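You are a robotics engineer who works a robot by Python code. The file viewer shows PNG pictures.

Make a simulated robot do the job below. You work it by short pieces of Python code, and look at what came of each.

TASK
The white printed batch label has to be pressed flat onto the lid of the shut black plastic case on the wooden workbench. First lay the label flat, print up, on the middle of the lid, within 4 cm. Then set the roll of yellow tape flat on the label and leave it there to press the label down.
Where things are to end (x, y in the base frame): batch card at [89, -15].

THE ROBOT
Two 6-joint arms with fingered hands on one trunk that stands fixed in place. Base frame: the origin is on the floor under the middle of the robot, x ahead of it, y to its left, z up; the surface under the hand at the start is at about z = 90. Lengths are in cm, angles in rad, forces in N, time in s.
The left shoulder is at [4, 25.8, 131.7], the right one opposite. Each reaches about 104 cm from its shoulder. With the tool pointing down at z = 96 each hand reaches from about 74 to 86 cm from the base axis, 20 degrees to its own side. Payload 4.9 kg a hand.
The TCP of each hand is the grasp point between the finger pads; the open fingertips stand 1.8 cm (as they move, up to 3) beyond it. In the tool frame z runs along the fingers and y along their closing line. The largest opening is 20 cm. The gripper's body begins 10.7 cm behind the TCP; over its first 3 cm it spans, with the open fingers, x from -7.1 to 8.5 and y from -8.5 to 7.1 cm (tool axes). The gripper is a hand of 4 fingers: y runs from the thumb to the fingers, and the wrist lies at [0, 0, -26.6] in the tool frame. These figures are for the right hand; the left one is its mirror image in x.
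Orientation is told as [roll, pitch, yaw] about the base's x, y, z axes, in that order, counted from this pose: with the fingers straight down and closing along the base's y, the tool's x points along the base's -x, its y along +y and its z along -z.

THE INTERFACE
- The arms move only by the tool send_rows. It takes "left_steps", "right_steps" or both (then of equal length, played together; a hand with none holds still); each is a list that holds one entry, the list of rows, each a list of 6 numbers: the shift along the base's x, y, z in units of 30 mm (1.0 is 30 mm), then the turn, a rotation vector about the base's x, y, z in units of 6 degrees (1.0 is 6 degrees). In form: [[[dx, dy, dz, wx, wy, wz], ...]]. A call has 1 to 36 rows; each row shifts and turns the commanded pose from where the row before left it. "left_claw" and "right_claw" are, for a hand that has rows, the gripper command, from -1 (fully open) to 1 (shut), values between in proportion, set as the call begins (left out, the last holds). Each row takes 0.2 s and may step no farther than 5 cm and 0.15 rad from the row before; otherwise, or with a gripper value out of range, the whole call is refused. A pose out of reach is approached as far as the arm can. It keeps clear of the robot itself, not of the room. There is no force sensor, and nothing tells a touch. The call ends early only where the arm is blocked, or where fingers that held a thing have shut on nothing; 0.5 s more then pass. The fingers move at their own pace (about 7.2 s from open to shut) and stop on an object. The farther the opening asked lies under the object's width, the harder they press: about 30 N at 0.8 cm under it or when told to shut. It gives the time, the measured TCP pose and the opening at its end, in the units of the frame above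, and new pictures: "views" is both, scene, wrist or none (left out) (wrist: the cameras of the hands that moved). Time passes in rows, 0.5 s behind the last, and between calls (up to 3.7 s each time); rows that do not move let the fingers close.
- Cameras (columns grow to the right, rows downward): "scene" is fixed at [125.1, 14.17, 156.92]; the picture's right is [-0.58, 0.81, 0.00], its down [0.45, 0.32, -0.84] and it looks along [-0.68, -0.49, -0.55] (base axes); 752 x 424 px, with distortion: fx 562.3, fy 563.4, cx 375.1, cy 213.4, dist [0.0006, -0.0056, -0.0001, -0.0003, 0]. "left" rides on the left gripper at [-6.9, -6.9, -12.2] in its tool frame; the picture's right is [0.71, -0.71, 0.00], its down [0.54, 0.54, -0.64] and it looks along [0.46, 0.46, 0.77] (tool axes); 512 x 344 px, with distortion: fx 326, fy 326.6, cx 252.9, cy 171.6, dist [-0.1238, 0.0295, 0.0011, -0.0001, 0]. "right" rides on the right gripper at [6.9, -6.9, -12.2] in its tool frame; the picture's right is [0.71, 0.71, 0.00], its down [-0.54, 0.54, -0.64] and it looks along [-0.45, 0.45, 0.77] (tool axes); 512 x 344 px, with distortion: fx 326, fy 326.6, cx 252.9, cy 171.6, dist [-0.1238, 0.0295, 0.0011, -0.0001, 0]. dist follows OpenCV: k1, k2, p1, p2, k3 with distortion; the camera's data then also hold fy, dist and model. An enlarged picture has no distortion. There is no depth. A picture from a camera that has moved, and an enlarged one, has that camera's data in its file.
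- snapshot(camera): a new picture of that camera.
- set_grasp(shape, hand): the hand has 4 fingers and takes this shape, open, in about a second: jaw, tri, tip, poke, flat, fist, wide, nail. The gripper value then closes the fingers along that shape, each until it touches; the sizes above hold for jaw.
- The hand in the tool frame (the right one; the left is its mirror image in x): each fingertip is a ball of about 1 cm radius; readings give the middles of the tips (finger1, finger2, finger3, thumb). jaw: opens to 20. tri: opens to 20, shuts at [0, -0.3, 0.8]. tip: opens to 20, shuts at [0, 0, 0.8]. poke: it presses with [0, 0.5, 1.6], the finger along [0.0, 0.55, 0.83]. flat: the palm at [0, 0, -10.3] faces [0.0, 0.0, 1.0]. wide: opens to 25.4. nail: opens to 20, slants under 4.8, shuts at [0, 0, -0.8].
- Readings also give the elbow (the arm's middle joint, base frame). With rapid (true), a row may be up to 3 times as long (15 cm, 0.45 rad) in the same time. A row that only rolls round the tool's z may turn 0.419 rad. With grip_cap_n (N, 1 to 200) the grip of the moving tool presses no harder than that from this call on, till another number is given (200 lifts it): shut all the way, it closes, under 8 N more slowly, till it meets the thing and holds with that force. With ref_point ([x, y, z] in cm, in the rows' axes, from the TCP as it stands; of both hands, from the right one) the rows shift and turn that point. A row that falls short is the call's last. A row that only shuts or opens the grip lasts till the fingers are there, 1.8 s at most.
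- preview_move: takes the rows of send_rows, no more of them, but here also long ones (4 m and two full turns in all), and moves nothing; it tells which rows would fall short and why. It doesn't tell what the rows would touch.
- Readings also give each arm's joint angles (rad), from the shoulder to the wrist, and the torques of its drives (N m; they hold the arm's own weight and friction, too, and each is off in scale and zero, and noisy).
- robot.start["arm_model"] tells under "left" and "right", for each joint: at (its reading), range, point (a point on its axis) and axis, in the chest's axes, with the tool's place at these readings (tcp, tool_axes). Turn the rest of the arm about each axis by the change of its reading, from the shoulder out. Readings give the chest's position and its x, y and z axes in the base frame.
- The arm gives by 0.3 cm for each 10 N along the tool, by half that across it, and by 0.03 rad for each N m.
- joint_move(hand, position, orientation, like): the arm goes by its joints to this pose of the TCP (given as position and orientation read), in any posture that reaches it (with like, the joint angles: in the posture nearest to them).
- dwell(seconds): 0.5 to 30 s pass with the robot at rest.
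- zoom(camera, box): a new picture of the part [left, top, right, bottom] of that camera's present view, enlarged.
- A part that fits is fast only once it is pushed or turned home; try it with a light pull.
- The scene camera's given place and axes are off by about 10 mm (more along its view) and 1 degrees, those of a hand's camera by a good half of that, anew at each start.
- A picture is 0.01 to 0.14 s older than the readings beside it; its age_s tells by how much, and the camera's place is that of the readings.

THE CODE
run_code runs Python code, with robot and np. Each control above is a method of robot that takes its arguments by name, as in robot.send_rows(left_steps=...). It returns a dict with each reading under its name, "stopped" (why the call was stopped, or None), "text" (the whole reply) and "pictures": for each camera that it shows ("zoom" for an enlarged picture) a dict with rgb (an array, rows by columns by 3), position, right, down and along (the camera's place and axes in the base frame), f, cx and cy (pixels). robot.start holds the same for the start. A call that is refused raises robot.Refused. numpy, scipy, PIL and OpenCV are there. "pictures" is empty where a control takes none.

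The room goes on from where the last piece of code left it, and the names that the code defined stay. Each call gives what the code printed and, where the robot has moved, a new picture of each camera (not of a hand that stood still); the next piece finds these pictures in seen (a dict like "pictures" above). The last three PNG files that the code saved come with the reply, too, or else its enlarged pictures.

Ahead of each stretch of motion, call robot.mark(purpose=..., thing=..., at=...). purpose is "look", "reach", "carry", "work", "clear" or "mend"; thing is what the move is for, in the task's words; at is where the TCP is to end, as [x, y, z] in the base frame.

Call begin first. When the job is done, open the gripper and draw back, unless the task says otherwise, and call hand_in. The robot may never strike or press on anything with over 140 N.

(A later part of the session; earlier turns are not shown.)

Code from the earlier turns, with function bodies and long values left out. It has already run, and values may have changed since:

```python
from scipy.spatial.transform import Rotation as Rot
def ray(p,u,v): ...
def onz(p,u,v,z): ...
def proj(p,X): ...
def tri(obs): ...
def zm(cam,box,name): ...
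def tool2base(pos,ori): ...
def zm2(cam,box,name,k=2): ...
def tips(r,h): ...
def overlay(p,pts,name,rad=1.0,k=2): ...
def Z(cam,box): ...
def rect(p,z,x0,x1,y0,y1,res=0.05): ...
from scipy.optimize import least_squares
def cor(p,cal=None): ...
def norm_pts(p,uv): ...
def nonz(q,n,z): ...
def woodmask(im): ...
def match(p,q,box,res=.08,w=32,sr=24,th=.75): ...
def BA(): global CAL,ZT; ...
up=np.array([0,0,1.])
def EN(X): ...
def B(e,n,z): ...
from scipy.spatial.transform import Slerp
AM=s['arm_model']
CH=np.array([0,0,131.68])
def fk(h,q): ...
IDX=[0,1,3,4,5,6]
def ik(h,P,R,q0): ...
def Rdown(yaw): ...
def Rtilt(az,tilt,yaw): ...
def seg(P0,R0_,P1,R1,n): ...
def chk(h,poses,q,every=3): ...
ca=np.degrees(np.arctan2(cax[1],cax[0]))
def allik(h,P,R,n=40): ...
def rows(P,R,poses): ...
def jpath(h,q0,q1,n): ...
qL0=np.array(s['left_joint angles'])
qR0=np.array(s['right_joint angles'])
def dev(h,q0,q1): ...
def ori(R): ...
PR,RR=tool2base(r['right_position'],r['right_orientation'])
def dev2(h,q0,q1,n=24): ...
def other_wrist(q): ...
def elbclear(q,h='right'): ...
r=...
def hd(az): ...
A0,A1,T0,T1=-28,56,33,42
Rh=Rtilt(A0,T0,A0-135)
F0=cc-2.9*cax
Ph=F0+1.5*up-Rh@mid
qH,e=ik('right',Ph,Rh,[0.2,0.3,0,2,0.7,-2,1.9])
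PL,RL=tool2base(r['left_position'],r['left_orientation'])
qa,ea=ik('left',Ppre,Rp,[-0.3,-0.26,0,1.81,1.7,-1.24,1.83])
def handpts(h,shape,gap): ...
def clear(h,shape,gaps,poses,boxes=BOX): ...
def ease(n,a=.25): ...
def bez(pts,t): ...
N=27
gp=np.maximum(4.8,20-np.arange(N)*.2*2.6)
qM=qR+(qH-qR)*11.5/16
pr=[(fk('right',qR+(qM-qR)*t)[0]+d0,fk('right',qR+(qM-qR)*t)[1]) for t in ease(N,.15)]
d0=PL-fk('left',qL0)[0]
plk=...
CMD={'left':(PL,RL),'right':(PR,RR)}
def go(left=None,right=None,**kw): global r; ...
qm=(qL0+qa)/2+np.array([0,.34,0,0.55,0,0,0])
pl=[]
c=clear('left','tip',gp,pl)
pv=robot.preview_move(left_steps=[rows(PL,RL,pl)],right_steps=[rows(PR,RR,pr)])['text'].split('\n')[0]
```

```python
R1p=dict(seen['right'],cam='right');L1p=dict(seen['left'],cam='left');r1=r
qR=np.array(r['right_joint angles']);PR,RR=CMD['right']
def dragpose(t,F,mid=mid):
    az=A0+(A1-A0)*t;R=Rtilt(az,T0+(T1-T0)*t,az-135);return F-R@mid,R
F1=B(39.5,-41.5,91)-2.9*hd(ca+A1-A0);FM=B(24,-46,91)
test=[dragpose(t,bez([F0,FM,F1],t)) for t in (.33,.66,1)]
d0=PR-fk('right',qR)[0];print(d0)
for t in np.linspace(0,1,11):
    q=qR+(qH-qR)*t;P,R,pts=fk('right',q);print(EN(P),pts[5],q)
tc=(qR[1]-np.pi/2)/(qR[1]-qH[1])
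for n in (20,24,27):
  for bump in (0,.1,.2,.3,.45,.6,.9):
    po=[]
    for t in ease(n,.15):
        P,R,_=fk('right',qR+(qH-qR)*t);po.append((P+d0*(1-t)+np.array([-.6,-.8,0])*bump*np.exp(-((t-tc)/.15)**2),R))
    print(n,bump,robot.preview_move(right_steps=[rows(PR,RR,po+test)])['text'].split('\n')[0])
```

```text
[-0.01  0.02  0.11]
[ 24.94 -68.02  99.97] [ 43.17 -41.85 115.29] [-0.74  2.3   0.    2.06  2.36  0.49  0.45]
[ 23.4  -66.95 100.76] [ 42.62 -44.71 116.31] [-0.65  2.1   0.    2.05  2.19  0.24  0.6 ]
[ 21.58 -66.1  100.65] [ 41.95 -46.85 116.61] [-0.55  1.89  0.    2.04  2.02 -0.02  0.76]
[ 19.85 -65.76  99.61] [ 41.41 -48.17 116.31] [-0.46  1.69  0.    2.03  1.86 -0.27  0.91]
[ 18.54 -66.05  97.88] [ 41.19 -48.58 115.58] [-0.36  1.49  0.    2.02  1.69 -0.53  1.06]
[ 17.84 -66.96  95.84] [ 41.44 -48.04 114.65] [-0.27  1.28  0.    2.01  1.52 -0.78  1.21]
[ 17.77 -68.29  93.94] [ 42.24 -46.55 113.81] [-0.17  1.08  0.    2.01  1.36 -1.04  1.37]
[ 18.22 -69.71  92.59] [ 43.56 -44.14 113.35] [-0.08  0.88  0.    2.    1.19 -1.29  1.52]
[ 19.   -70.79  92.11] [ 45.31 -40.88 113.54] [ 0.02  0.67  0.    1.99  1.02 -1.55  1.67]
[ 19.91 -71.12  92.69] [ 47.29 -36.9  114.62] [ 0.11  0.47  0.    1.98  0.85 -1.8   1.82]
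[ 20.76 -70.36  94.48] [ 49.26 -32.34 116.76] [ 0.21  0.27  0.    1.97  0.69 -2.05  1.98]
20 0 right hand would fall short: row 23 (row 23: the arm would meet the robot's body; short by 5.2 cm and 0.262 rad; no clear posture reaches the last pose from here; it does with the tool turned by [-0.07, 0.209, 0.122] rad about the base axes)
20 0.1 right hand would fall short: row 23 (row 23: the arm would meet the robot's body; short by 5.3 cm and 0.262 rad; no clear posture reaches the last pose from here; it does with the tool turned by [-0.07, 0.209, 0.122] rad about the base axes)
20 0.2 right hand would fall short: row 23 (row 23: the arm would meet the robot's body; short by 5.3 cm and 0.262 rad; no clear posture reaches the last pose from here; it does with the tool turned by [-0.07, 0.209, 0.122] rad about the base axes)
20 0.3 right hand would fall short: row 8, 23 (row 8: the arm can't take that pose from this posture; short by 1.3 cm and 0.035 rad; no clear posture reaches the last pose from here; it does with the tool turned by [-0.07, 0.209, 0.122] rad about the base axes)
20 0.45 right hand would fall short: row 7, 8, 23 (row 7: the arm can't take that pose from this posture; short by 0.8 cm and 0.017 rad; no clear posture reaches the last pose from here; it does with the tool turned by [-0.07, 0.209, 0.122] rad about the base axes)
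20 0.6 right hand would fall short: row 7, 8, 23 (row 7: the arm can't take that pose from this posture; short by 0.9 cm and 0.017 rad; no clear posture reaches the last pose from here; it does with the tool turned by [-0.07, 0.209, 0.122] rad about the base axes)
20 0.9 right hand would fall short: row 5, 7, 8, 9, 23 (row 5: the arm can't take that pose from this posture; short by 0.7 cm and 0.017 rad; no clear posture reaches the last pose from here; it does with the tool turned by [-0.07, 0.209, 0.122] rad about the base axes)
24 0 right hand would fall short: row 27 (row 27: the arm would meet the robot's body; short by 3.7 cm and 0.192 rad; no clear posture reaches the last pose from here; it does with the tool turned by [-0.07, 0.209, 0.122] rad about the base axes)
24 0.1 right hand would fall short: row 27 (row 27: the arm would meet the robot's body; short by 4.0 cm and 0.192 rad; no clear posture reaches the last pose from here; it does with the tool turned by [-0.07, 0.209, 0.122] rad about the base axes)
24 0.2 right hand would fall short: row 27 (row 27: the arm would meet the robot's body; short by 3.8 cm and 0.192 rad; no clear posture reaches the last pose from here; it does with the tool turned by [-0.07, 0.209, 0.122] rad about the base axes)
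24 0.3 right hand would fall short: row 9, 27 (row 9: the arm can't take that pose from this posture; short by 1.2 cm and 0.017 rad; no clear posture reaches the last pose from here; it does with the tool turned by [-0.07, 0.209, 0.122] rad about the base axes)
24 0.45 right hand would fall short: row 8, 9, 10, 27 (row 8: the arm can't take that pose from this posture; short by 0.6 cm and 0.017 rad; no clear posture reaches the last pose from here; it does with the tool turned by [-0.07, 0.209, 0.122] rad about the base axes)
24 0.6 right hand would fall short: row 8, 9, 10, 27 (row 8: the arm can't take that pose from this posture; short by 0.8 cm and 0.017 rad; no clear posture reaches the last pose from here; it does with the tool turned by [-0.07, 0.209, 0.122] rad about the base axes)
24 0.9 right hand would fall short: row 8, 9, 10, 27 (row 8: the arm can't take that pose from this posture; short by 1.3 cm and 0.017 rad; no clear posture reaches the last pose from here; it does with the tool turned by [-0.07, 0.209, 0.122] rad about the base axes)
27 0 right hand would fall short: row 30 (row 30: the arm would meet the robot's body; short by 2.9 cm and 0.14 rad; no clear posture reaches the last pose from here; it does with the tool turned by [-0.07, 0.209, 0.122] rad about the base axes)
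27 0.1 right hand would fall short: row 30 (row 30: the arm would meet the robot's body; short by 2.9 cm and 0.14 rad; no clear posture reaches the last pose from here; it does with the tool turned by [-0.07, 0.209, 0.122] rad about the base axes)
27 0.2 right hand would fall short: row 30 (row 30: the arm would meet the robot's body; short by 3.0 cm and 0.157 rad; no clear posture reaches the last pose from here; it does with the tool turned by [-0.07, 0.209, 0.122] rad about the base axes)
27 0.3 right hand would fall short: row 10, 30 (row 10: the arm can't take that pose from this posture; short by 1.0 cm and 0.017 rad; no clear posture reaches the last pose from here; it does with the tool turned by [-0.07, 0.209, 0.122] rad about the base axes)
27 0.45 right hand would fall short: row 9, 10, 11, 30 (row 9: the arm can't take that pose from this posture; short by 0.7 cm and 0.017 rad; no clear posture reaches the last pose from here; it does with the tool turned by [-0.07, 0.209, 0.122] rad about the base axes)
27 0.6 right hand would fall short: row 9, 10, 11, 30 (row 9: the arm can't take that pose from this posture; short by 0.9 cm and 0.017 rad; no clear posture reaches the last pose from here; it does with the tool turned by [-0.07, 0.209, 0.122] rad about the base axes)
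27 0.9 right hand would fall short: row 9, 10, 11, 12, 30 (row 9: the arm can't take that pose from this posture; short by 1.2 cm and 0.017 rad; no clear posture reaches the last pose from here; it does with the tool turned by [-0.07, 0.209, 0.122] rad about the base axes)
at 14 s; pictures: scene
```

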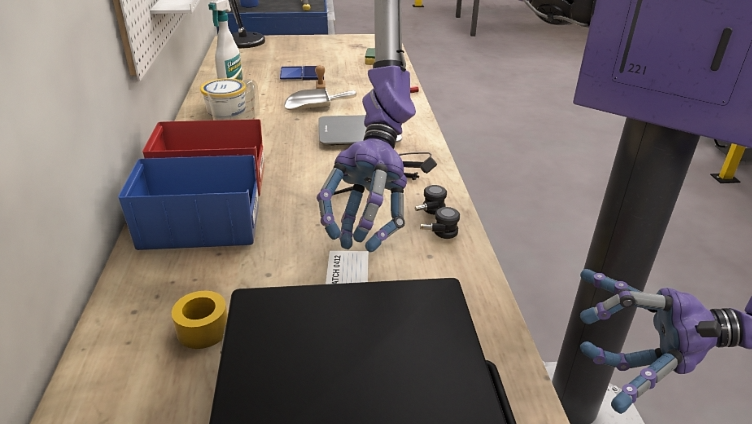

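```python
po=[(fk('right',qR+(qH-qR)*t)[0]+d0*(1-t),fk('right',qR+(qH-qR)*t)[1]) for t in ease(20,.15)]
for e_,A1,T1 in ((39.5,56,42),(39.5,66,42),(39.5,66,50),(39.5,76,45),(39.5,56,52),(37,56,42),(37,66,45),(42,66,45)):
    F1=B(e_,-41.5,91)-2.9*hd(120)
    test=[dragpose(t,bez([F0,FM,F1],t)) for t in np.linspace(0,1,13)[1:]]
    q,e=ik('right',*test[-1],[.16,-.06,0,1.9,1.3,-2,.5])
    print(e_,A1,T1,q,fk('right',q)[2][3],clear('right','jaw',4.8,test)['case'],robot.preview_move(right_steps=[rows(PR,RR,po+test)])['text'].split('\n')[0])
for P1,az,tl in (([63.6,-34.6,100],17,54),([63,-37,100],8,46),([63,-38,100],12,42),([63,-38,101],18,46)):
    print(P1,az,tl)
    for q in allik('right',np.array(P1,float),Rtilt(az,tl,az-135),50): print('  ',q,dev2('right',qR,q),round(fk('right',q)[2][3][2],1))
```

```text
39.5 56 42 [ 0.16 -0.17  0.    1.93  1.1  -2.03  0.61] [ 13.21 -19.42  95.94] (2.87, 10) right hand would fall short: row 29, 30 (row 29: the arm would meet the robot's body; short by 1.9 cm and 0.105 rad; no clear posture reaches the last pose from here; it does with the tool turned by [-0.07, 0.209, 0.122] rad about the base axes)
39.5 66 42 [ 0.23 -0.11  0.    1.86  1.29 -2.13  0.56] [ 15.54 -21.85  96.26] (2.78, 11) every row is in reach
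39.5 66 50 [ 0.17 -0.02  0.    1.87  1.39 -1.93  0.45] [ 13.61 -25.22  95.48] (2.58, 11) every row is in reach
39.5 76 45 [ 0.28 -0.03  0.    1.77  1.5  -2.18  0.48] [ 17.39 -24.59  96.71] (2.0, 11) every row is in reach
39.5 56 52 [ 0.08 -0.06  0.    1.96  1.21 -1.77  0.47] [ 10.27 -23.54  94.82] (2.82, 11) every row is in reach
37 56 42 [ 0.12 -0.12  0.    2.    1.16 -2.04  0.64] [ 11.64 -21.37  95.27] (3.41, 11) every row is in reach
37 66 45 [ 0.16 -0.02  0.    1.92  1.38 -2.06  0.55] [ 13.19 -25.22  95.37] (3.56, 11) every row is in reach
42 66 45 [ 0.25 -0.12  0.    1.8   1.27 -2.04  0.5 ] [ 16.41 -21.4   96.61] (1.07, 11) every row is in reach
[63.6, -34.6, 100] 17 54
   [-0.04  0.81  0.    2.08  1.07 -1.1   1.17] [ 5.1  5.1 -0.2] 105.7
   [-0.74  2.34  0.    2.08 -0.41 -0.52 -2.73] [11.6 11.6 -7.2] 148.6
   [-0.04  0.81  0.    2.08 -2.66  1.1  -2.56] [22.4 22.4 -1.1] 105.7
   [-0.74  2.34  0.    2.08  2.46  0.52  0.15] [0. 0. 0.] 148.5
[63, -37, 100] 8 46
   [ 0.04  0.75  0.    2.09  1.06 -1.42  1.43] [ 5.9  5.9 -0.9] 104.4
[63, -38, 100] 12 42
   [ 0.09  0.79  0.    2.04  1.21 -1.49  1.36] [ 5.2  5.2 -0.4] 105.8
   [ 0.09  0.79  0.    2.04 -2.8   1.49 -2.65] [26.5 27.2 -1.1] 105.8
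   [-0.65  2.35  0.    2.04  0.24 -0.27  2.9 ] [ 7.4  8.2 -3.3] 150.6
[63, -38, 101] 18 46
   [ 0.03  0.93  0.    2.03  1.29 -1.26  1.21] [4.6 4.6 0.6] 109.4
   [-0.62  2.21  0.    2.03  0.08 -0.2   2.82] [ 6.7  7.7 -2.1] 148.1
   [ 0.03  0.93  0.    2.03 -2.55  1.26 -2.63] [24.  24.4  0.3] 109.4
at 14 s; pictures: scene
```

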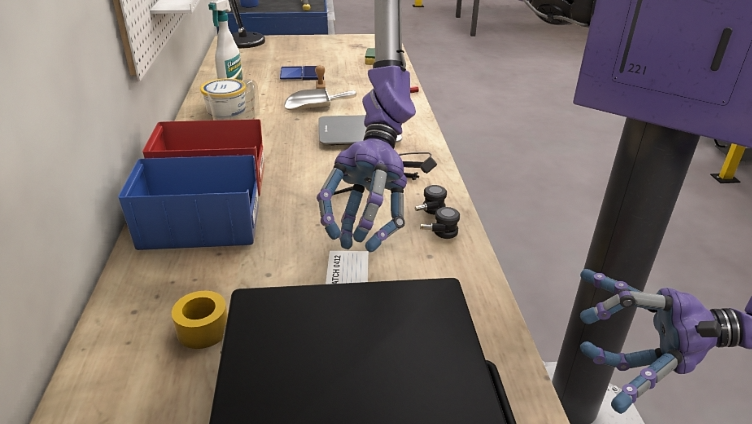

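```python
P1=np.array([63,-37,100.]);R1=Rtilt(8,46,8-135)
sol=allik('right',P1,R1,150)
for q in sol: print(q,other_wrist(q),clear('right','jaw',4.8,jpath('right',qR,q,16)))
if len(sol)==1:
    robot.mark(purpose='reach',thing='white printed batch label',at=[62.0,-39.1,93.0])
    try:
        r=robot.joint_move(hand='right',position=P1.tolist(),orientation=ori(R1),like=[round(float(x),3) for x in sol[0]])
        print(r['text']);CMD['right']=(P1,R1)
    except robot.Refused as ex: print('refused',ex)
```

```text
[ 0.04  0.75  0.    2.09  1.06 -1.42  1.43] [ 0.04  0.75  0.    2.09 -2.9   1.42 -2.53] {'bench': (5.57, 12), 'case': (11.86, 0), 'handle': (24.77, 0), 'bin': (14.66, 15), 'castor': (5.28, 10)}
t: 19.5
left_position: [51.36, 5.41, 90.51]
left_orientation: [-1.362, 0.003, 0.492]
left_finger_gap: 4.98
left_shape: tip
left_fingertips: [[-14.62, 0.0, -1.48], [0.03, 3.47, 0.87], [14.57, 0.0, -1.32], [0.02, -3.47, 0.77]]
left_joint angles: [-0.218, 0.093, 0.0, 1.904, 1.723, -1.285, 2.175]
left_joint torques: [10.97, -0.35, -1.83, 13.35, 1.69, 0.78, -0.22]
left_elbow: [-1.11, 29.27, 94.77]
right_position: [62.36, -37.38, 100.2]
right_orientation: [0.603, 0.523, -2.013]
right_finger_gap: 4.78
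right_shape: jaw
right_fingertips: [[3.37, -0.01, 0.76], [0.01, 3.32, 0.83], [-3.37, -0.01, 0.75], [-0.02, -3.36, 0.8]]
right_joint angles: [-0.649, 2.328, 0.0, 2.087, 0.161, -0.368, 3.03]
right_joint torques: [21.05, 10.73, -0.18, -3.15, -0.9, -0.87, 0.39]
right_elbow: [22.2, -52.87, 150.15]
chest position: [-0.04, -0.07, 131.56]
chest axes: [[1.0, 0.0, 0.0], [0.0, 1.0, 0.0002], [0.0, -0.0002, 1.0]]
at 20 s; pictures: scene, right
```

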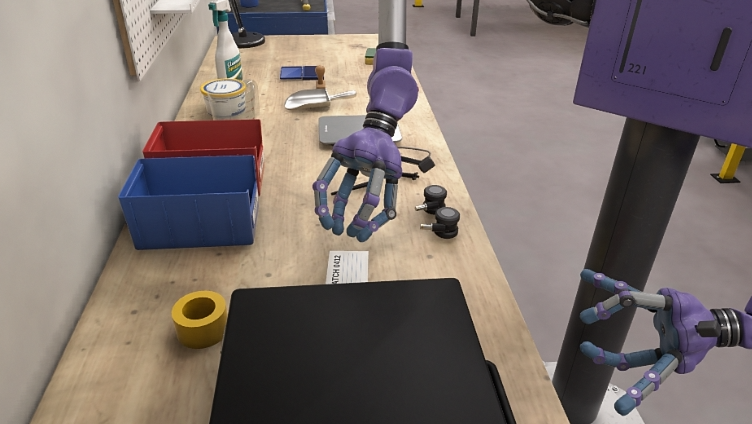

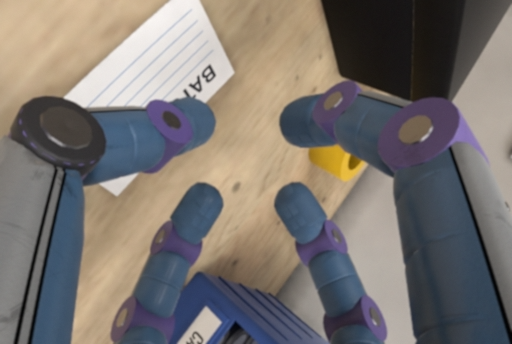

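```python
R2p=dict(seen['right'],cam='right')
qR=np.array(r['right_joint angles']);PR,RR=tool2base(r['right_position'],r['right_orientation']);CMD['right']=(PR,RR)
d0=PR-fk('right',qR)[0];print(d0,np.degrees(Rot.from_matrix(RR@fk('right',qR)[1].T).as_rotvec()))
qT=sol[0]
for t in np.linspace(0,1,11):
    q=qR+(qT-qR)*t;P,R,pts=fk('right',q);print(EN(P),pts[5],q)
tc=(qR[1]-np.pi/2)/(qR[1]-qT[1])
for n in (8,15,30):
  for bump in (-1.5,-1,-.6,-.3,-.15,0,.15,.3):
    po=[]
    for t in np.linspace(0,1,n+1)[1:]:
        P,R,_=fk('right',qR+(qT-qR)*t);po.append((P+d0*(1-t)+np.array([-.7,-.7,0])*bump*np.exp(-((t-tc)/.25)**2),R))
    print(n,bump,robot.preview_move(right_steps=[rows(PR,RR,po+seg(*po[-1],Ph,Rh,4))])['text'].split('\n')[0])
```

```text
[ 0.05 -0.06  0.09] [-0.04  0.07  0.07]
[ 22.17 -69.17 100.11] [ 43.99 -40.74 119.04] [-0.65  2.33  0.    2.09  0.16 -0.37  3.03]
[ 20.86 -73.09 102.96] [ 43.37 -42.76 119.73] [-0.58  2.17  0.    2.09  0.25 -0.47  2.87]
[ 18.94 -76.3  104.94] [ 42.72 -44.36 120.02] [-0.51  2.01  0.    2.09  0.34 -0.58  2.71]
[ 16.8  -78.67 105.95] [ 42.14 -45.5  119.99] [-0.44  1.85  0.    2.09  0.43 -0.68  2.55]
[ 14.88 -80.09 105.98] [ 41.7  -46.14 119.71] [-0.37  1.7   0.    2.09  0.52 -0.79  2.39]
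[ 13.58 -80.55 105.18] [ 41.47 -46.27 119.26] [-0.3   1.54  0.    2.09  0.61 -0.9   2.23]
[ 13.21 -80.03 103.81] [ 41.49 -45.89 118.77] [-0.23  1.38  0.    2.09  0.7  -1.    2.07]
[ 13.97 -78.58 102.23] [ 41.79 -45.01 118.33] [-0.16  1.22  0.    2.09  0.79 -1.11  1.91]
[ 15.92 -76.28 100.82] [ 42.34 -43.66 118.06] [-0.09  1.06  0.    2.09  0.88 -1.21  1.75]
[ 18.97 -73.18  99.97] [ 43.12 -41.86 118.07] [-0.02  0.9   0.    2.09  0.97 -1.32  1.59]
[ 22.89 -69.38 100.  ] [ 44.07 -39.66 118.45] [ 0.04  0.75  0.    2.09  1.06 -1.42  1.43]
8 -1.5 every row is in reach
8 -1 every row is in reach
8 -0.6 every row is in reach
8 -0.3 every row is in reach
8 -0.15 every row is in reach
8 0 every row is in reach
8 0.15 every row is in reach
8 0.3 every row is in reach
15 -1.5 every row is in reach
15 -1 every row is in reach
15 -0.6 every row is in reach
15 -0.3 every row is in reach
15 -0.15 every row is in reach
15 0 every row is in reach
15 0.15 every row is in reach
15 0.3 every row is in reach
30 -1.5 every row is in reach
30 -1 every row is in reach
30 -0.6 every row is in reach
30 -0.3 every row is in reach
30 -0.15 every row is in reach
30 0 every row is in reach
30 0.15 every row is in reach
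30 0.3 every row is in reach
at 20 s; pictures: scene
```

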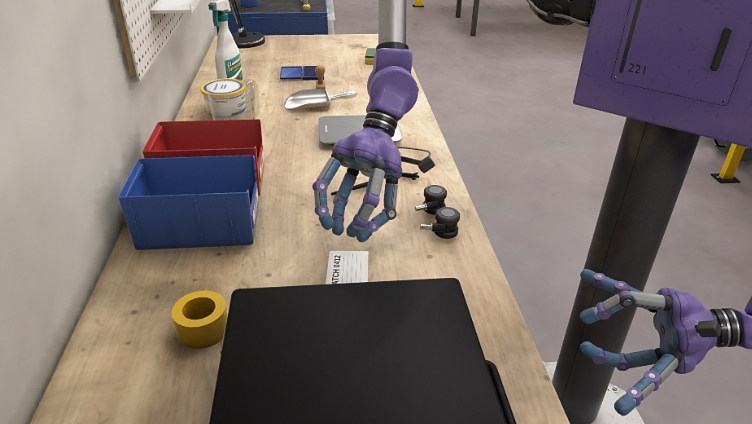

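```python
print(robot.preview_move(right_steps=[rows(PR,RR,seg(PR,RR,Ph,Rh,8))])['text'].split('\n')[0])
for n in (8,30):
  for bump in (-5,-4,-3,-2.5,-2):
    po=[]
    for t in np.linspace(0,1,n+1)[1:]:
        P,R,_=fk('right',qR+(qT-qR)*t);po.append((P+d0*(1-t)+np.array([-.7,-.7,0])*bump*4*t*(1-t),R))
    print(n,bump,robot.preview_move(right_steps=[rows(PR,RR,po+seg(*po[-1],Ph,Rh,4))])['text'].split('\n')[0])
print(allik('right',Ph,Rh,60))
print([m for m in dir(robot) if not m.startswith('_')])
```

```text
every row is in reach
8 -5 every row is in reach
8 -4 every row is in reach
8 -3 every row is in reach
8 -2.5 every row is in reach
8 -2 every row is in reach
30 -5 every row is in reach
30 -4 every row is in reach
30 -3 every row is in reach
30 -2.5 every row is in reach
30 -2 every row is in reach
[array([ 0.21,  0.27,  0.  ,  1.97,  0.69, -2.05,  1.98]), array([ 0.21,  0.27,  0.  ,  1.97,  2.45,  2.05, -2.55])]
['Refused', 'start']
at 20 s; pictures: scene
```

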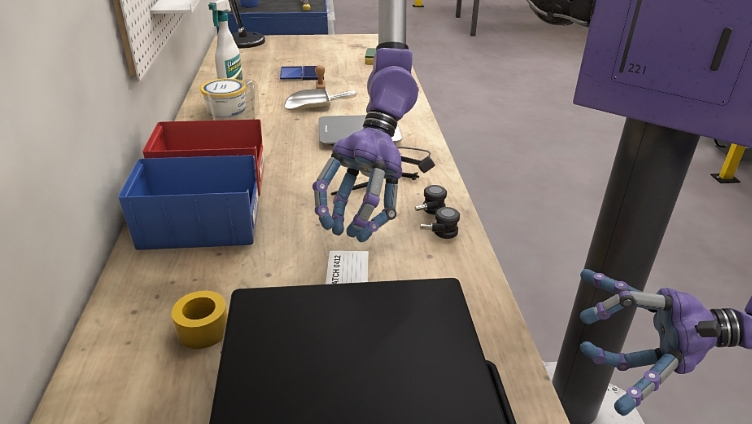

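```python
def solve_q2(q2,q7,P,tilt,q0):
    def mk(x): return np.array([x[0],q2,0,x[1],x[2],x[3],q7])
    def f(x):
        p,R,_=fk('right',mk(x));return np.r_[p+d0-P,30*(-R[2,2]-np.cos(np.radians(tilt)))]
    o=least_squares(f,np.array(q0)[[0,3,4,5]]);return mk(o.x),np.linalg.norm(o.fun)
q=qR.copy();po=[]
for t in ease(16,.15):
    q2=qR[1]+(0.88-qR[1])*t
    q7=np.interp(q2,[0.88,1.3,2.2,2.33],[2.55,2.92,2.92,3.0])
    q,e=solve_q2(q2,q7,PR+(np.array([62.2,-38.5,99])-PR)*t,46-8*t,q)
    P,R,pts=fk('right',q);po.append((P+d0,R))
    print(q,round(e,2),pts[5],round(np.degrees(np.arctan2(R[1,2],R[0,2]))),round(elbclear(q),1))
a=np.array(rows(PR,RR,po));print(np.linalg.norm(a[:,3:],axis=1)*.1047)
print(clear('right','jaw',4.8,po))
print(robot.preview_move(right_steps=[rows(PR,RR,po)])['text'].split('\n')[0])
print(np.degrees(Rot.from_matrix(Rh@po[-1][1].T).as_rotvec()))
```

```text
[-0.65  2.3   0.    2.09  0.1  -0.38  2.98] 0.0 [ 43.62 -41.08 118.6 ] 11 59.4
[-0.64  2.23  0.    2.04  0.02 -0.22  2.94] 0.0 [ 44.33 -43.37 118.67] 18 58.0
[-0.61  2.12  0.    1.96  0.14  0.04  2.92] 0.65 [ 45.3  -47.2  118.63] 30 55.8
[-0.56  2.02  0.    2.    1.53 -0.08  2.92] 1.69 [ 44.01 -47.26 118.56] 28 53.6
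[-0.51  1.91  0.    2.03  1.37 -0.18  2.92] 2.5 [ 43.03 -47.26 118.56] 27 51.0
[-0.46  1.81  0.    2.04  1.36 -0.28  2.92] 3.11 [ 42.34 -47.25 118.6 ] 26 48.2
[-0.4   1.71  0.    2.06  1.38 -0.39  2.92] 3.53 [ 41.92 -47.25 118.65] 25 45.1
[-0.35  1.6   0.    2.06  1.4  -0.51  2.92] 3.76 [ 41.75 -47.26 118.7 ] 25 41.7
[-0.29  1.5   0.    2.06  1.43 -0.63  2.92] 3.8 [ 41.82 -47.3  118.74] 25 38.2
[-0.23  1.4   0.    2.05  1.46 -0.75  2.92] 3.67 [ 42.15 -47.36 118.79] 25 34.6
[-0.17  1.29  0.    2.03  1.48 -0.88  2.91] 3.35 [ 42.73 -47.43 118.84] 26 31.1
[-0.1   1.19  0.    2.01  1.51 -1.02  2.82] 2.85 [ 43.59 -47.5  118.93] 27 27.5
[-0.03  1.09  0.    1.98  1.53 -1.16  2.73] 2.15 [ 44.76 -47.54 119.08] 28 24.2
[ 0.05  0.98  0.    1.94  1.55 -1.32  2.64] 1.26 [ 46.26 -47.5  119.34] 30 21.2
[ 0.11  0.91  0.    1.91  1.57 -1.45  2.58] 0.51 [ 47.53 -47.4  119.63] 32 19.3
[ 0.14  0.88  0.    1.89  1.57 -1.5   2.55] 0.18 [ 48.1  -47.33 119.78] 32 18.6
[0.08 0.09 0.36 1.41 0.14 0.02 0.03 0.04 0.04 0.03 0.03 0.08 0.09 0.1
 0.08 0.04]
{'bench': (5.82, 15), 'case': (13.73, 0), 'handle': (27.16, 0), 'bin': (11.89, 2), 'castor': (8.28, 6)}
every row is in reach
[-50.66   1.91  19.88]
at 20 s; pictures: scene
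```

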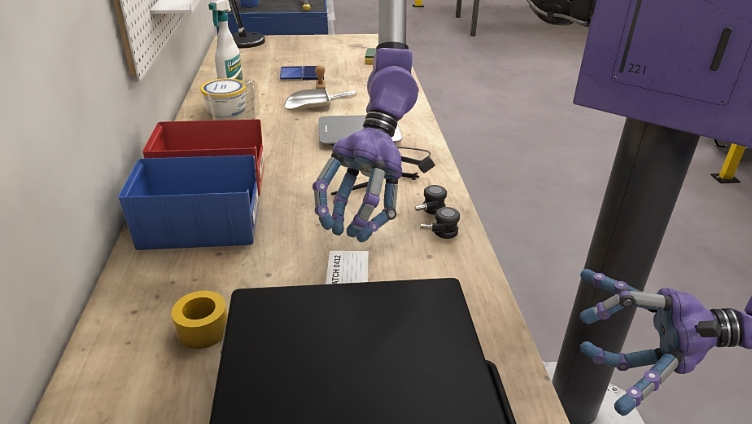

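```python
def solve_w(q,q7,zdir,q0):
    def mk(x): return np.array([q[0],q[1],0,q[3],x[0],x[1],q7])
    o=least_squares(lambda x:fk('right',mk(x))[1][:,2]-zdir,np.array(q0)[[4,5]]);return mk(o.x),np.linalg.norm(o.fun)
qE=np.array([-0.02,0.85,0,2.07,0,0,0])
q=qR.copy();po=[]
for t in ease(16,.15):
    qq=qR+(qE-qR)*t
    q7=np.interp(qq[1],[0.85,1.35,2.1,2.33],[2.4,2.92,2.92,3.02])
    q,e=solve_w(qq,q7,Rtilt(8+10*4*t*(1-t),46-6*t,0)[:,2],q)
    P,R,pts=fk('right',q);po.append((P+d0,R))
    print(q,round(e,2),EN(P),pts[5],round(elbclear(q),1))
a=np.array(rows(PR,RR,po));print(np.linalg.norm(a[:,3:],axis=1)*.1047)
print(clear('right','jaw',4.8,po))
print(robot.preview_move(right_steps=[rows(PR,RR,po)])['text'].split('\n')[0])
print(np.degrees(Rot.from_matrix(Rh@po[-1][1].T).as_rotvec()))
```

```text
[-0.64  2.3   0.    2.09  0.19 -0.4   3.01] 0.0 [ 21.87 -70.15 100.7 ] [ 43.88 -41.17 119.2 ] 59.7
[-0.6   2.22  0.    2.09  0.29 -0.35  2.97] 0.0 [ 21.24 -70.15 100.91] [ 43.61 -42.17 119.5 ] 58.5
[-0.56  2.12  0.    2.08  0.51 -0.32  2.93] 0.0 [ 20.34 -70.11 101.04] [ 43.19 -43.43 119.78] 56.4
[-0.51  2.01  0.    2.08  0.78 -0.33  2.92] 0.0 [ 19.46 -70.03 101.01] [ 42.77 -44.5  119.89] 53.9
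[-0.47  1.91  0.    2.08  1.01 -0.38  2.92] 0.0 [ 18.67 -69.94 100.83] [ 42.37 -45.36 119.85] 51.1
[-0.42  1.8   0.    2.08  1.16 -0.45  2.92] 0.0 [ 17.98 -69.84 100.51] [ 42.02 -46.02 119.67] 48.1
[-0.38  1.69  0.    2.08  1.25 -0.54  2.92] 0.0 [ 17.44 -69.74 100.09] [ 41.75 -46.44 119.39] 44.7
[-0.33  1.59  0.    2.08  1.3  -0.64  2.92] 0.0 [ 17.06 -69.65  99.59] [ 41.56 -46.64 119.02] 41.2
[-0.29  1.48  0.    2.08  1.31 -0.74  2.92] 0.0 [ 16.86 -69.57  99.04] [ 41.48 -46.61 118.61] 37.6
[-0.24  1.38  0.    2.08  1.31 -0.85  2.92] 0.0 [ 16.85 -69.51  98.47] [ 41.52 -46.34 118.17] 33.9
[-0.2   1.27  0.    2.07  1.29 -0.96  2.84] 0.0 [ 17.04 -69.47  97.92] [ 41.68 -45.85 117.76] 30.3
[-0.15  1.17  0.    2.07  1.26 -1.08  2.73] 0.0 [ 17.4  -69.45  97.42] [ 41.97 -45.12 117.39] 26.7
[-0.11  1.06  0.    2.07  1.23 -1.19  2.62] 0.0 [ 17.94 -69.44  97.01] [ 42.37 -44.18 117.11] 23.2
[-0.06  0.95  0.    2.07  1.19 -1.3   2.51] 0.0 [ 18.62 -69.43  96.72] [ 42.88 -43.03 116.94] 20.0
[-0.03  0.88  0.    2.07  1.16 -1.38  2.43] 0.0 [ 19.17 -69.42  96.6 ] [ 43.3  -42.1  116.92] 17.8
[-0.02  0.85  0.    2.07  1.14 -1.42  2.4 ] 0.0 [ 19.41 -69.41  96.58] [ 43.49 -41.69 116.93] 17.0
[0.04 0.15 0.28 0.34 0.29 0.19 0.12 0.07 0.04 0.02 0.07 0.11 0.12 0.12
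 0.09 0.04]
{'bench': (2.9, 15), 'case': (13.95, 0), 'handle': (28.08, 0), 'bin': (11.57, 3), 'castor': (7.38, 11)}
every row is in reach
[-30.27  11.73   9.1 ]
at 20 s; pictures: scene
```

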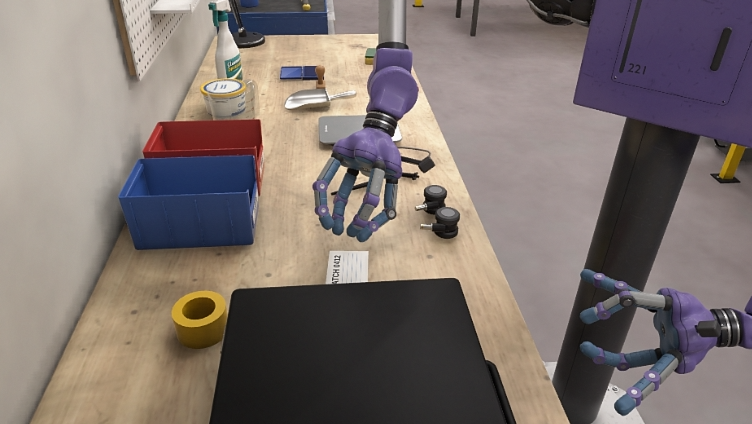

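```python
def resample(P0,R0_,poses,n,extra=None,wp=1/2.0,wr=1/.1,a=.15):
    Ps=np.array([P0]+[p for p,_ in poses]);Rs=Rot.from_matrix([R0_]+[R for _,R in poses])
    d=np.hypot(np.linalg.norm(np.diff(Ps,axis=0),axis=1)*wp,(Rs[1:]*Rs[:-1].inv()).magnitude()*wr)
    if extra is not None:d=np.hypot(d,extra)
    sN=np.r_[0,np.cumsum(d+1e-9)];sN/=sN[-1];ts=np.clip(ease(n,a),0,1);sl=Slerp(sN,Rs)
    return [(np.array([np.interp(t,sN,Ps[:,k]) for k in range(3)]),sl(t).as_matrix()) for t in ts]
def steps(h,po):
    a=np.array(rows(*CMD[h],po));return round(np.linalg.norm(a[:,:3],axis=1).max()*3,2),round(np.linalg.norm(a[:,3:],axis=1).max()*.1047,3)
def pv(h,po): return robot.preview_move(**{h+'_steps':[rows(*CMD[h],po)]})['text'].split('\n')[0]
qE=np.array([0.03,0.85,0,2.07,0,0,0])
q=qR.copy();pd=[]
for t in np.linspace(0,1,61)[1:]:
    qq=qR+(qE-qR)*t
    q7=np.interp(qq[1],[0.85,1.35,1.6,2.0,2.33],[2.35,2.93,2.93,2.85,3.03])
    q,e=solve_w(qq,q7,Rtilt(8+3*4*t*(1-t),46-4*t,0)[:,2],q)
    P,R,pts=fk('right',q);pd.append((P+d0,R))
po=resample(PR,RR,pd,20,extra=.2)
chk('right',[(p-d0,R) for p,R in po[:8]],qR,1)
print([EN(p) for p,_ in po[::3]],EN(po[-1][0]))
c=clear('right','jaw',4.8,po);st=steps('right',po);v=pv('right',po);print(c,st,v)
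if st[1]<.15 and v.startswith('every') and min(x[0] for x in c.values())>4:
    robot.mark(purpose='reach',thing='white printed batch label',at=[62.0,-39.1,93.0])
    go(right=po)
```

```text
0 [ 62.53 -37.77 100.37] [-0.64  2.31  0.    2.09  0.19 -0.38  3.  ] 0.09 elbow [ 21.68 -53.35 149.92]
1 [ 62.75 -38.55 100.81] [-0.63  2.29  0.    2.09  0.22 -0.4   3.  ] 0.03 elbow [ 21.05 -53.99 149.53]
2 [ 62.49 -39.17 101.06] [-0.6   2.23  0.    2.09  0.31 -0.38  2.98] 0.0 elbow [ 19.72 -55.27 148.66]
3 [ 62.22 -39.77 101.27] [-0.58  2.17  0.    2.09  0.42 -0.37  2.95] 0.0 elbow [ 18.32 -56.54 147.61]
4 [ 61.95 -40.32 101.42] [-0.55  2.12  0.    2.08  0.54 -0.37  2.91] 0.0 elbow [ 16.97 -57.69 146.47]
5 [ 61.67 -40.84 101.52] [-0.53  2.06  0.    2.08  0.66 -0.38  2.88] 0.0 elbow [ 15.61 -58.77 145.17]
6 [ 61.38 -41.34 101.58] [-0.5   2.    0.    2.08  0.78 -0.4   2.85] 0.0 elbow [ 14.24 -59.79 143.68]
7 [ 61.12 -41.74 101.58] [-0.47  1.94  0.    2.08  0.87 -0.42  2.86] 0.0 elbow [ 13.07 -60.59 142.24]
[array([ 22.03, -69.72, 100.46]), array([ 20.47, -71.03, 101.35]), array([ 18.8 , -71.65, 101.66]), array([ 17.43, -72.  , 101.53]), array([ 16.49, -71.99, 100.55]), array([ 17.93, -71.27,  99.38]), array([ 20.24, -70.42,  99.23])] [ 20.5  -70.32  99.26]
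{'bench': (5.37, 17), 'case': (13.78, 0), 'handle': (27.62, 0), 'bin': (10.41, 6), 'castor': (9.13, 0)} (np.float64(0.93), np.float64(0.134)) every row is in reach
stopped None t 24.0
right pos [ 61.9  -39.71  99.37] EN [ 20.28 -70.69  99.37] err [ 0.07 -0.42  0.11] [3.31 6.83 0.22] gap 4.78
 q [-0.627, 2.323, 0.0, 1.991, 1.058, -0.192, 3.03] tau [22.53, 10.97, -0.43, -4.11, -0.7, 0.38, 0.41]
 tips [[3.37, -0.01, 0.76], [0.01, 3.32, 0.83], [-3.37, -0.01, 0.75], [-0.02, -3.36, 0.8]]
[[ 22.66 -72.82 100.68]
 [ 18.66 -73.49  98.24]
 [ 18.69 -68.95  96.84]
 [ 22.76 -68.3   99.18]]
["right joints allow a turn about the tool's z of: [0.524, -5.236]"]
at 24 s; pictures: scene, right
```

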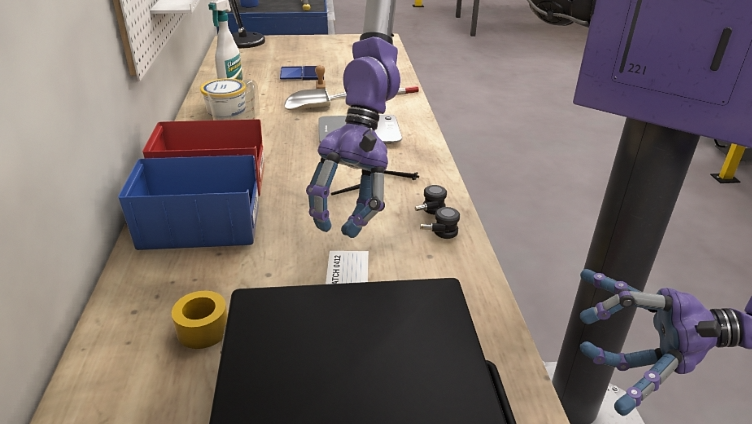

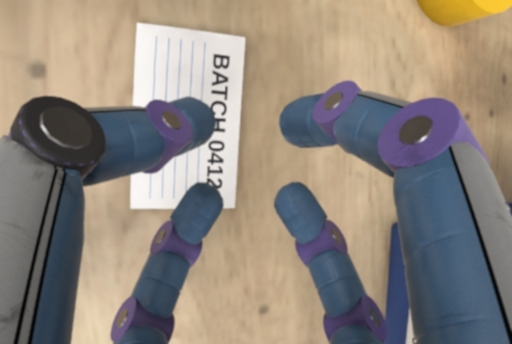

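```python
print(r['text'])
R3p=dict(seen['right'],cam='right')
qR=np.array(r['right_joint angles']);PR,RR=tool2base(r['right_position'],r['right_orientation'])
for h in AM:
    AM[h]['range']=[list(x) for x in AM[h]['range']]
rg0={h:[list(x) for x in AM[h]['range']] for h in AM}
def allik_wide(h,P,R,n=60):
    AM[h]['range']=[[a-.15,b+.15] for a,b in rg0[h]]
    o=allik(h,P,R,n);AM[h]['range']=rg0[h];return o
for az,tl in((8,44),(0,44),(12,44)):
    q,e=solve_w(np.array([-0.08,1.15,0,2.07,0,0,0]),1.7,Rtilt(az,tl,0)[:,2],[0,0,0,0,1.1,-1.1,0])
    P1=fk('right',q)[0];R1=Rtilt(az,tl,az-135);print(az,P1,EN(P1))
    for q in allik_wide('right',P1,R1): print('  ',q,dev2('right',qR,q),fk('right',q)[2][3],clear('right','jaw',4.8,jpath('right',qR,q,12)))
```

```text
t: 24.0
left_position: [51.37, 5.43, 90.49]
left_orientation: [-1.362, 0.003, 0.492]
left_finger_gap: 4.98
left_shape: tip
left_fingertips: [[-14.62, 0.0, -1.48], [0.03, 3.47, 0.87], [14.57, 0.0, -1.32], [0.02, -3.47, 0.77]]
left_joint angles: [-0.218, 0.093, 0.0, 1.904, 1.723, -1.285, 2.175]
left_joint torques: [11.46, -1.88, -1.25, 12.99, 1.79, 0.83, -0.31]
left_elbow: [-1.11, 29.27, 94.77]
right_position: [61.9, -39.71, 99.37]
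right_orientation: [-0.171, 0.606, 3.089]
right_finger_gap: 4.78
right_shape: jaw
right_fingertips: [[3.37, -0.01, 0.76], [0.01, 3.32, 0.83], [-3.37, -0.01, 0.75], [-0.02, -3.36, 0.8]]
right_joint angles: [-0.627, 2.323, 0.0, 1.991, 1.058, -0.192, 3.03]
right_joint torques: [22.53, 10.97, -0.43, -4.11, -0.7, 0.38, 0.41]
right_elbow: [21.66, -53.18, 150.26]
right joints allow a turn about the tool's z of: [0.524, -5.236]
chest position: [-0.01, -0.03, 131.56]
chest axes: [[1.0, -0.0001, -0.0002], [0.0001, 1.0, -0.0001], [0.0002, 0.0001, 1.0]]
8 [ 61.24 -42.54 100.78] [ 17.91 -72.38 100.78]
   [-0.08  1.15  0.    2.07  1.2  -1.14  1.48] [5.2 6.7 0.5] [  6.05 -59.87 116.22] {'bench': (6.65, 0), 'case': (17.47, 0), 'handle': (30.62, 0), 'bin': (6.3, 5), 'castor': (10.62, 11)}
   [-0.51  1.99  0.    2.07 -2.55  0.42 -1.2 ] [ 6.1  7.3 -0.6] [ 14.28 -59.87 143.4 ] {'bench': (5.36, 8), 'case': (12.99, 3), 'handle': (25.19, 4), 'bin': (10.56, 11), 'castor': (6.49, 6)}
   [-0.51  1.99  0.    2.07  0.81 -0.42  2.16] [0.3 0.4 0. ] [ 14.29 -59.86 143.42] {'bench': (5.9, 0), 'case': (16.46, 0), 'handle': (29.23, 0), 'bin': (9.75, 6), 'castor': (10.56, 10)}
   [-0.08  1.15  0.    2.07 -2.56  1.14 -2.28] [12.2 12.8  0.8] [  6.05 -59.87 116.21] {'bench': (6.35, 10), 'case': (13.16, 1), 'handle': (25.26, 2), 'bin': (10.56, 11), 'castor': (6.94, 9)}
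0 [ 61.42 -45.11 100.78] [ 16.35 -74.43 100.78]
   [-0.51  1.99  0.    2.07 -2.63  0.53 -1.07] [ 6.7  9.  -1.5] [ 14.28 -59.87 143.4 ] {'bench': (4.49, 8), 'case': (13.1, 3), 'handle': (25.21, 4), 'bin': (8.6, 11), 'castor': (5.81, 6)}
   [-0.51  1.99  0.    2.07  0.78 -0.53  2.34] [0.4 0.5 0. ] [ 14.29 -59.86 143.42] {'bench': (5.87, 0), 'case': (16.62, 0), 'handle': (29.33, 0), 'bin': (8.6, 11), 'castor': (11.13, 0)}
   [-0.08  1.15  0.    2.07 -2.68  1.19 -2.14] [12.  13.7  0.2] [  6.05 -59.87 116.21] {'bench': (5.94, 10), 'case': (13.13, 1), 'handle': (25.16, 2), 'bin': (8.6, 11), 'castor': (6.68, 7)}
   [-0.08  1.15  0.    2.07  1.12 -1.19  1.65] [3.8 6.3 0.5] [  6.05 -59.87 116.22] {'bench': (6.65, 0), 'case': (17.53, 0), 'handle': (30.67, 0), 'bin': (5.42, 6), 'castor': (12.09, 11)}
12 [ 61.01 -41.27 100.78] [ 18.58 -71.28 100.78]
   [-0.51  1.99  0.    2.07  0.84 -0.37  2.05] [0.3 0.4 0. ] [ 14.29 -59.87 143.42] {'bench': (5.91, 0), 'case': (16.39, 0), 'handle': (29.17, 0), 'bin': (10.19, 5), 'castor': (9.89, 11)}
   [-0.08  1.15  0.    2.07 -2.49  1.12 -2.36] [12.4 12.4  1. ] [  6.05 -59.87 116.22] {'bench': (6.55, 10), 'case': (13.18, 1), 'handle': (25.3, 2), 'bin': (11.6, 11), 'castor': (6.8, 9)}
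   [-0.51  1.99  0.    2.07 -2.49  0.37 -1.28] [ 6.   6.4 -0.1] [ 14.28 -59.87 143.4 ] {'bench': (5.82, 8), 'case': (12.96, 3), 'handle': (25.21, 4), 'bin': (11.42, 0), 'castor': (6.85, 6)}
   [-0.08  1.15  0.    2.07  1.25 -1.12  1.39] [6.  6.8 0.5] [  6.05 -59.87 116.23] {'bench': (6.64, 0), 'case': (17.25, 11), 'handle': (30.6, 0), 'bin': (6.69, 5), 'castor': (9.89, 11)}
at 24 s; pictures: none, as the robot has not moved
```

```python
q,e=solve_w(np.array([-0.08,1.15,0,2.07,0,0,0]),1.7,Rtilt(2,44,0)[:,2],[0,0,0,0,1.1,-1.1,0])
P1=fk('right',q)[0];R1=Rtilt(2,44,2-135);q1,e=ik('right',P1,R1,q);print(q1)
robot.mark(purpose='mend',thing='white printed batch label',at=P1.tolist())
try:
    r=robot.joint_move(hand='right',position=P1.tolist(),orientation=ori(R1),like=[round(float(x),3) for x in q1])
    print(r['text']);CMD['right']=(P1,R1)
except robot.Refused as ex: print('refused',ex)
```

```text
[-0.08  1.15  0.    2.07  1.14 -1.17  1.61]
t: 25.9
left_position: [51.34, 5.44, 90.52]
left_orientation: [-1.362, 0.003, 0.492]
left_finger_gap: 4.98
left_shape: tip
left_fingertips: [[-14.62, 0.0, -1.48], [0.03, 3.47, 0.87], [14.57, 0.0, -1.32], [0.02, -3.47, 0.77]]
left_joint angles: [-0.218, 0.094, 0.0, 1.904, 1.724, -1.285, 2.175]
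left_joint torques: [10.69, -0.73, -1.47, 13.09, 1.7, 0.9, -0.43]
left_elbow: [-1.11, 29.27, 94.77]
right_position: [61.38, -44.46, 100.72]
right_orientation: [0.6, 0.509, -2.157]
right_finger_gap: 4.78
right_shape: jaw
right_fingertips: [[3.37, -0.01, 0.76], [0.01, 3.32, 0.83], [-3.37, -0.01, 0.75], [-0.02, -3.36, 0.8]]
right_joint angles: [-0.508, 1.995, 0.0, 2.07, 0.782, -0.504, 2.295]
right_joint torques: [18.56, 15.68, -0.23, -1.66, -1.06, 0.05, 0.44]
right_elbow: [14.42, -59.7, 143.69]
chest position: [-0.04, -0.06, 131.56]
chest axes: [[1.0, 0.0, 0.0001], [0.0, 1.0, 0.0001], [-0.0001, -0.0001, 1.0]]
at 26 s; pictures: scene, right
```

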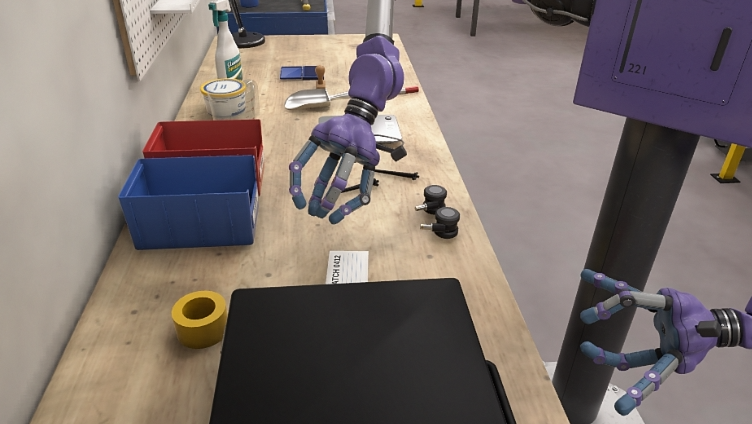

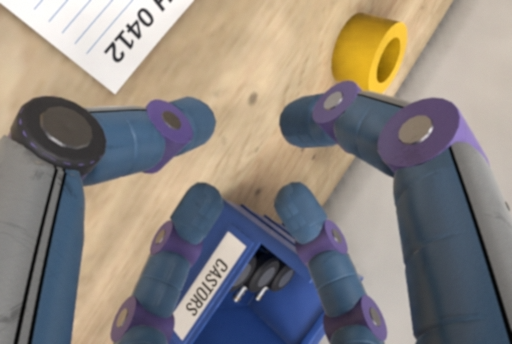

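```python
R4p=dict(seen['right'],cam='right')
qR=np.array(r['right_joint angles'])
SH=np.array([4,-25.81,0])+CH
def wrist(q): return fk('right',q)[2][5]
def latmax(q4):
    qs=np.linspace(1.4,1.75,141);L=[-(wrist([0,a,0,q4,0,0,0])-SH)[1] for a in qs];return max(L),qs[int(np.argmax(L))],np.linalg.norm(wrist([0,1.5,0,q4,0,0,0])-SH)
tab=np.array([latmax(a) for a in np.linspace(2.4,1.6,17)]);print(tab[::4])
def outside(W):
    g=lambda W:-(W-SH)[1]-np.interp(np.linalg.norm(W-SH),tab[:,2],tab[:,0])
    n=np.array([(g(W+.05*d)-g(W-.05*d))/.1 for d in np.eye(3)]);return g(W)/np.linalg.norm(n),n/np.linalg.norm(n)
W0=wrist(qR);o,n=outside(W0);print(W0,o,n)
P0,R0c=CMD['right']
for m in (0,.1,.15,.2,.25,.3,.4,.5):
    po=seg(P0,R0c,P0+n*(m-o),R0c,3);print(m,round(outside(W0+n*(m-o))[0],2),pv('right',po+[po[-1]]*2))
```

```text
[[10.2   1.57 34.13]
 [16.56  1.57 40.87]
 [23.74  1.57 47.22]
 [31.47  1.57 53.1 ]
 [39.43  1.57 58.45]]
[ 42.98 -45.09 119.93] -1.6180122387540308 [-0.86 -0.43  0.26]
0 -0.02 every row is in reach
0.1 0.08 every row is in reach
0.15 0.13 every row is in reach
0.2 0.18 every row is in reach
0.25 0.23 every row is in reach
0.3 0.28 right hand would fall short: row 3 (row 3: the arm can't take that pose from this posture; short by 0.4 cm and 0.0 rad; no clear posture reaches the last pose from here; it does with the tool turned by [0.122, 0.192, 0.122] rad about the base axes)
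0.4 0.38 right hand would fall short: row 3 (row 3: the arm can't take that pose from this posture; short by 0.4 cm and 0.0 rad; no clear posture reaches the last pose from here; it does with the tool turned by [0.122, 0.192, 0.122] rad about the base axes)
0.5 0.48 right hand would fall short: row 3 (row 3: the arm can't take that pose from this posture; short by 0.5 cm and 0.0 rad; no clear posture reaches the last pose from here; it does with the tool turned by [0.122, 0.192, 0.122] rad about the base axes)
at 26 s; pictures: scene
```

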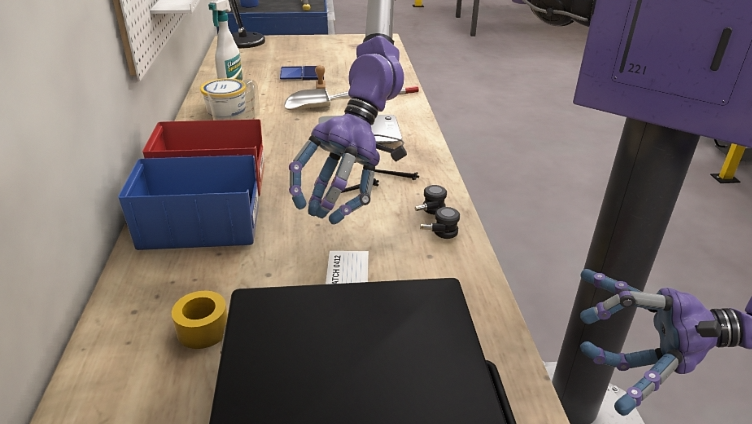

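```python
Pf=P0+n*(.24-o)
po=[(P0+(Pf-P0)*t,R0c) for t in (.35,.65,.85,1,1)]
print(pv('right',po),clear('right','jaw',4.8,po))
robot.mark(purpose='mend',thing='white printed batch label',at=Pf.tolist())
go(right=po)
print(outside(wrist(r['right_joint angles'])))
```

```text
every row is in reach {'bench': (7.7, 0), 'case': (19.55, 0), 'handle': (33.16, 0), 'bin': (9.18, 1), 'castor': (11.57, 4)}
stopped None t 27.4
right pos [ 60.01 -45.05 101.27] EN [ 15.33 -73.45 101.27] err [0.21 0.23 0.01] [-0.36  0.13  0.03] gap 4.78
 q [-0.321, 1.625, 0.0, 2.105, 1.049, -0.777, 1.876] tau [15.16, 18.9, -0.5, 1.06, -1.24, 0.42, 0.46]
 tips [[3.37, -0.01, 0.76], [0.01, 3.32, 0.83], [-3.37, -0.01, 0.75], [-0.02, -3.36, 0.8]]
[[ 18.58 -73.02 102.35]
 [ 15.61 -76.7  102.32]
 [ 12.89 -74.54  99.09]
 [ 15.91 -70.9   99.02]]
["right joints allow a turn about the tool's z of: [0.0, 0.0]"]
(np.float64(-0.028586618001032037), array([-0.86, -0.45,  0.26]))
at 27 s; pictures: scene, right
```

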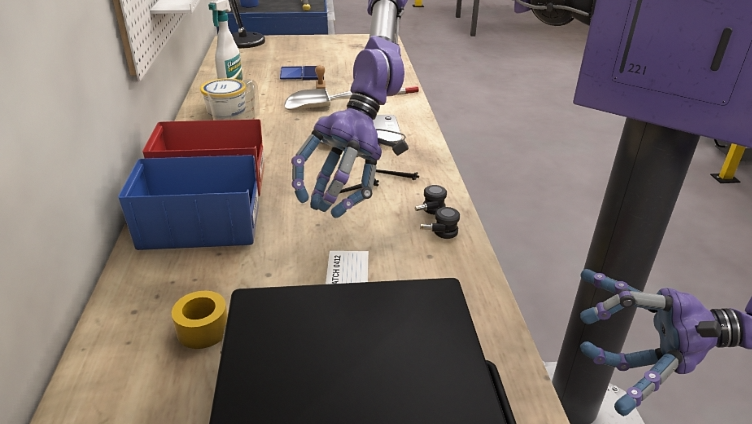

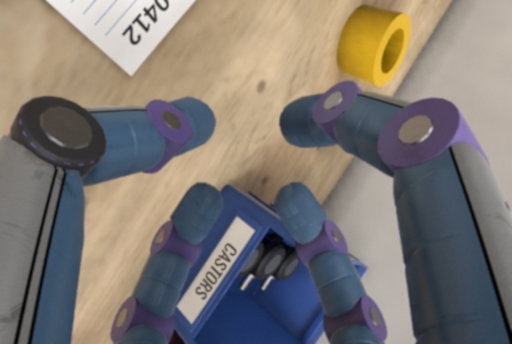

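```python
print(robot.snapshot(camera='scene')['text'])
qR=np.array(r['right_joint angles'])
def jac(h,q):
    m=AM[h];R=np.eye(3);t=np.zeros(3);J=[]
    for i in IDX:
        a=np.array(m['axis'][i]);a=a/np.linalg.norm(a);p=np.array(m['point'][i]);J.append((R@a,R@p+t))
        Ri=Rot.from_rotvec(a*(q[i]-m['at'][i])).as_matrix();t=t+R@(p-Ri@p);R=R@Ri
    P=R@np.array(m['tcp'])+t
    return P+CH,R@np.array(m['tool_axes']).T,np.array([np.r_[np.cross(a,P-p),a] for a,p in J]).T
def servo(q,start,poses,lam,w,it,bias=0,tail=3):
    q=q.copy();prev=start;out=[]
    for ps in poses+[poses[-1]]*tail:
        for P,R in seg(*prev,*ps,2):
            for _ in range(it):
                p,r_,J=jac('right',q);Wt=np.array([1,1,1,w,w,w]);e=np.r_[P-p,Rot.from_matrix(R@r_.T).as_rotvec()]*Wt;J=J*Wt[:,None]
                q[IDX]+=np.linalg.solve(J.T@J+(lam**2+bias)*np.eye(6),J.T@e+bias*(qR0-q)[IDX])
        prev=ps;out.append(q[1])
    return q,np.array(out)
Pc,Rc=CMD['right'];Wc=Pc-26.57*Rc[:,2];print(outside(Wc))
def push(rolls,tilts,downs,outs):
    po=[]
    for ro,tl,dz,oo in zip(rolls,tilts,downs,outs):
        R=Rtilt(2,tl,2-135)@Rot.from_euler('z',ro).as_matrix();W=Wc-dz*up
        for _ in range(4):
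            o_,n_=outside(W);nh=n_*[1,1,0];W=W+nh*(oo-o_)/(nh@n_)
        po.append((W+26.57*R[:,2],R))
    return po
pp=push([.12,.25,.38,.5,.55,.55],[46,48,50,52,53,53],[1,2,3,4,4.6,5],[.15,.05,-.1,-.5,-1.4,-2.6])
qprev=np.array([-0.508,1.995,0,2.07,0.782,-0.504,2.295])
for lam,w,it,bias in((2,10,2,0),(3,10,4,0),(5,10,10,0),(3,30,3,0),(1,10,5,.08),(2,30,5,.1),(1,30,10,0)):
    qa_,tr=servo(qprev,(P0,R0c),po,lam,w,it,bias)
    print(lam,w,it,bias,'step1',round(tr[-1],3),'push',servo(qR,(Pc,Rc),pp,lam,w,it,bias)[1])
print(clear('right','jaw',4.8,pp),steps('right',pp),pv('right',pp))
```

```text
taken
(np.float64(0.23791704511586004), array([-0.86, -0.45,  0.26]))
2 10 2 0 step1 1.584 push [1.54 1.48 1.43 1.34 1.19 1.04 1.04 1.04 1.04]
3 10 4 0 step1 1.589 push [1.55 1.48 1.43 1.34 1.19 1.04 1.04 1.04 1.04]
5 10 10 0 step1 1.594 push [1.55 1.48 1.43 1.34 1.19 1.04 1.04 1.04 1.04]
3 30 3 0 step1 1.573 push [1.54 1.49 1.44 1.34 1.19 1.04 1.04 1.04 1.04]
1 10 5 0.08 step1 1.691 push [1.7  1.7  1.72 1.8  1.95 2.09 2.09 2.09 2.09]
2 30 5 0.1 step1 1.651 push [1.66 1.67 1.69 1.79 1.95 2.1  2.1  2.1  2.1 ]
1 30 10 0 step1 1.571 push [1.57 1.57 1.47 1.34 1.18 1.04 1.04 1.04 1.04]
{'bench': (5.26, 5), 'case': (17.89, 5), 'handle': (31.98, 5), 'bin': (7.15, 5), 'castor': (11.2, 5)} (np.float64(1.28), np.float64(0.135)) right hand would fall short: row 1 (row 1: the arm can't take that pose from this posture; short by 0.5 cm and 0.122 rad; another posture of the arm reaches the last pose)
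at 27 s; pictures: scene
```

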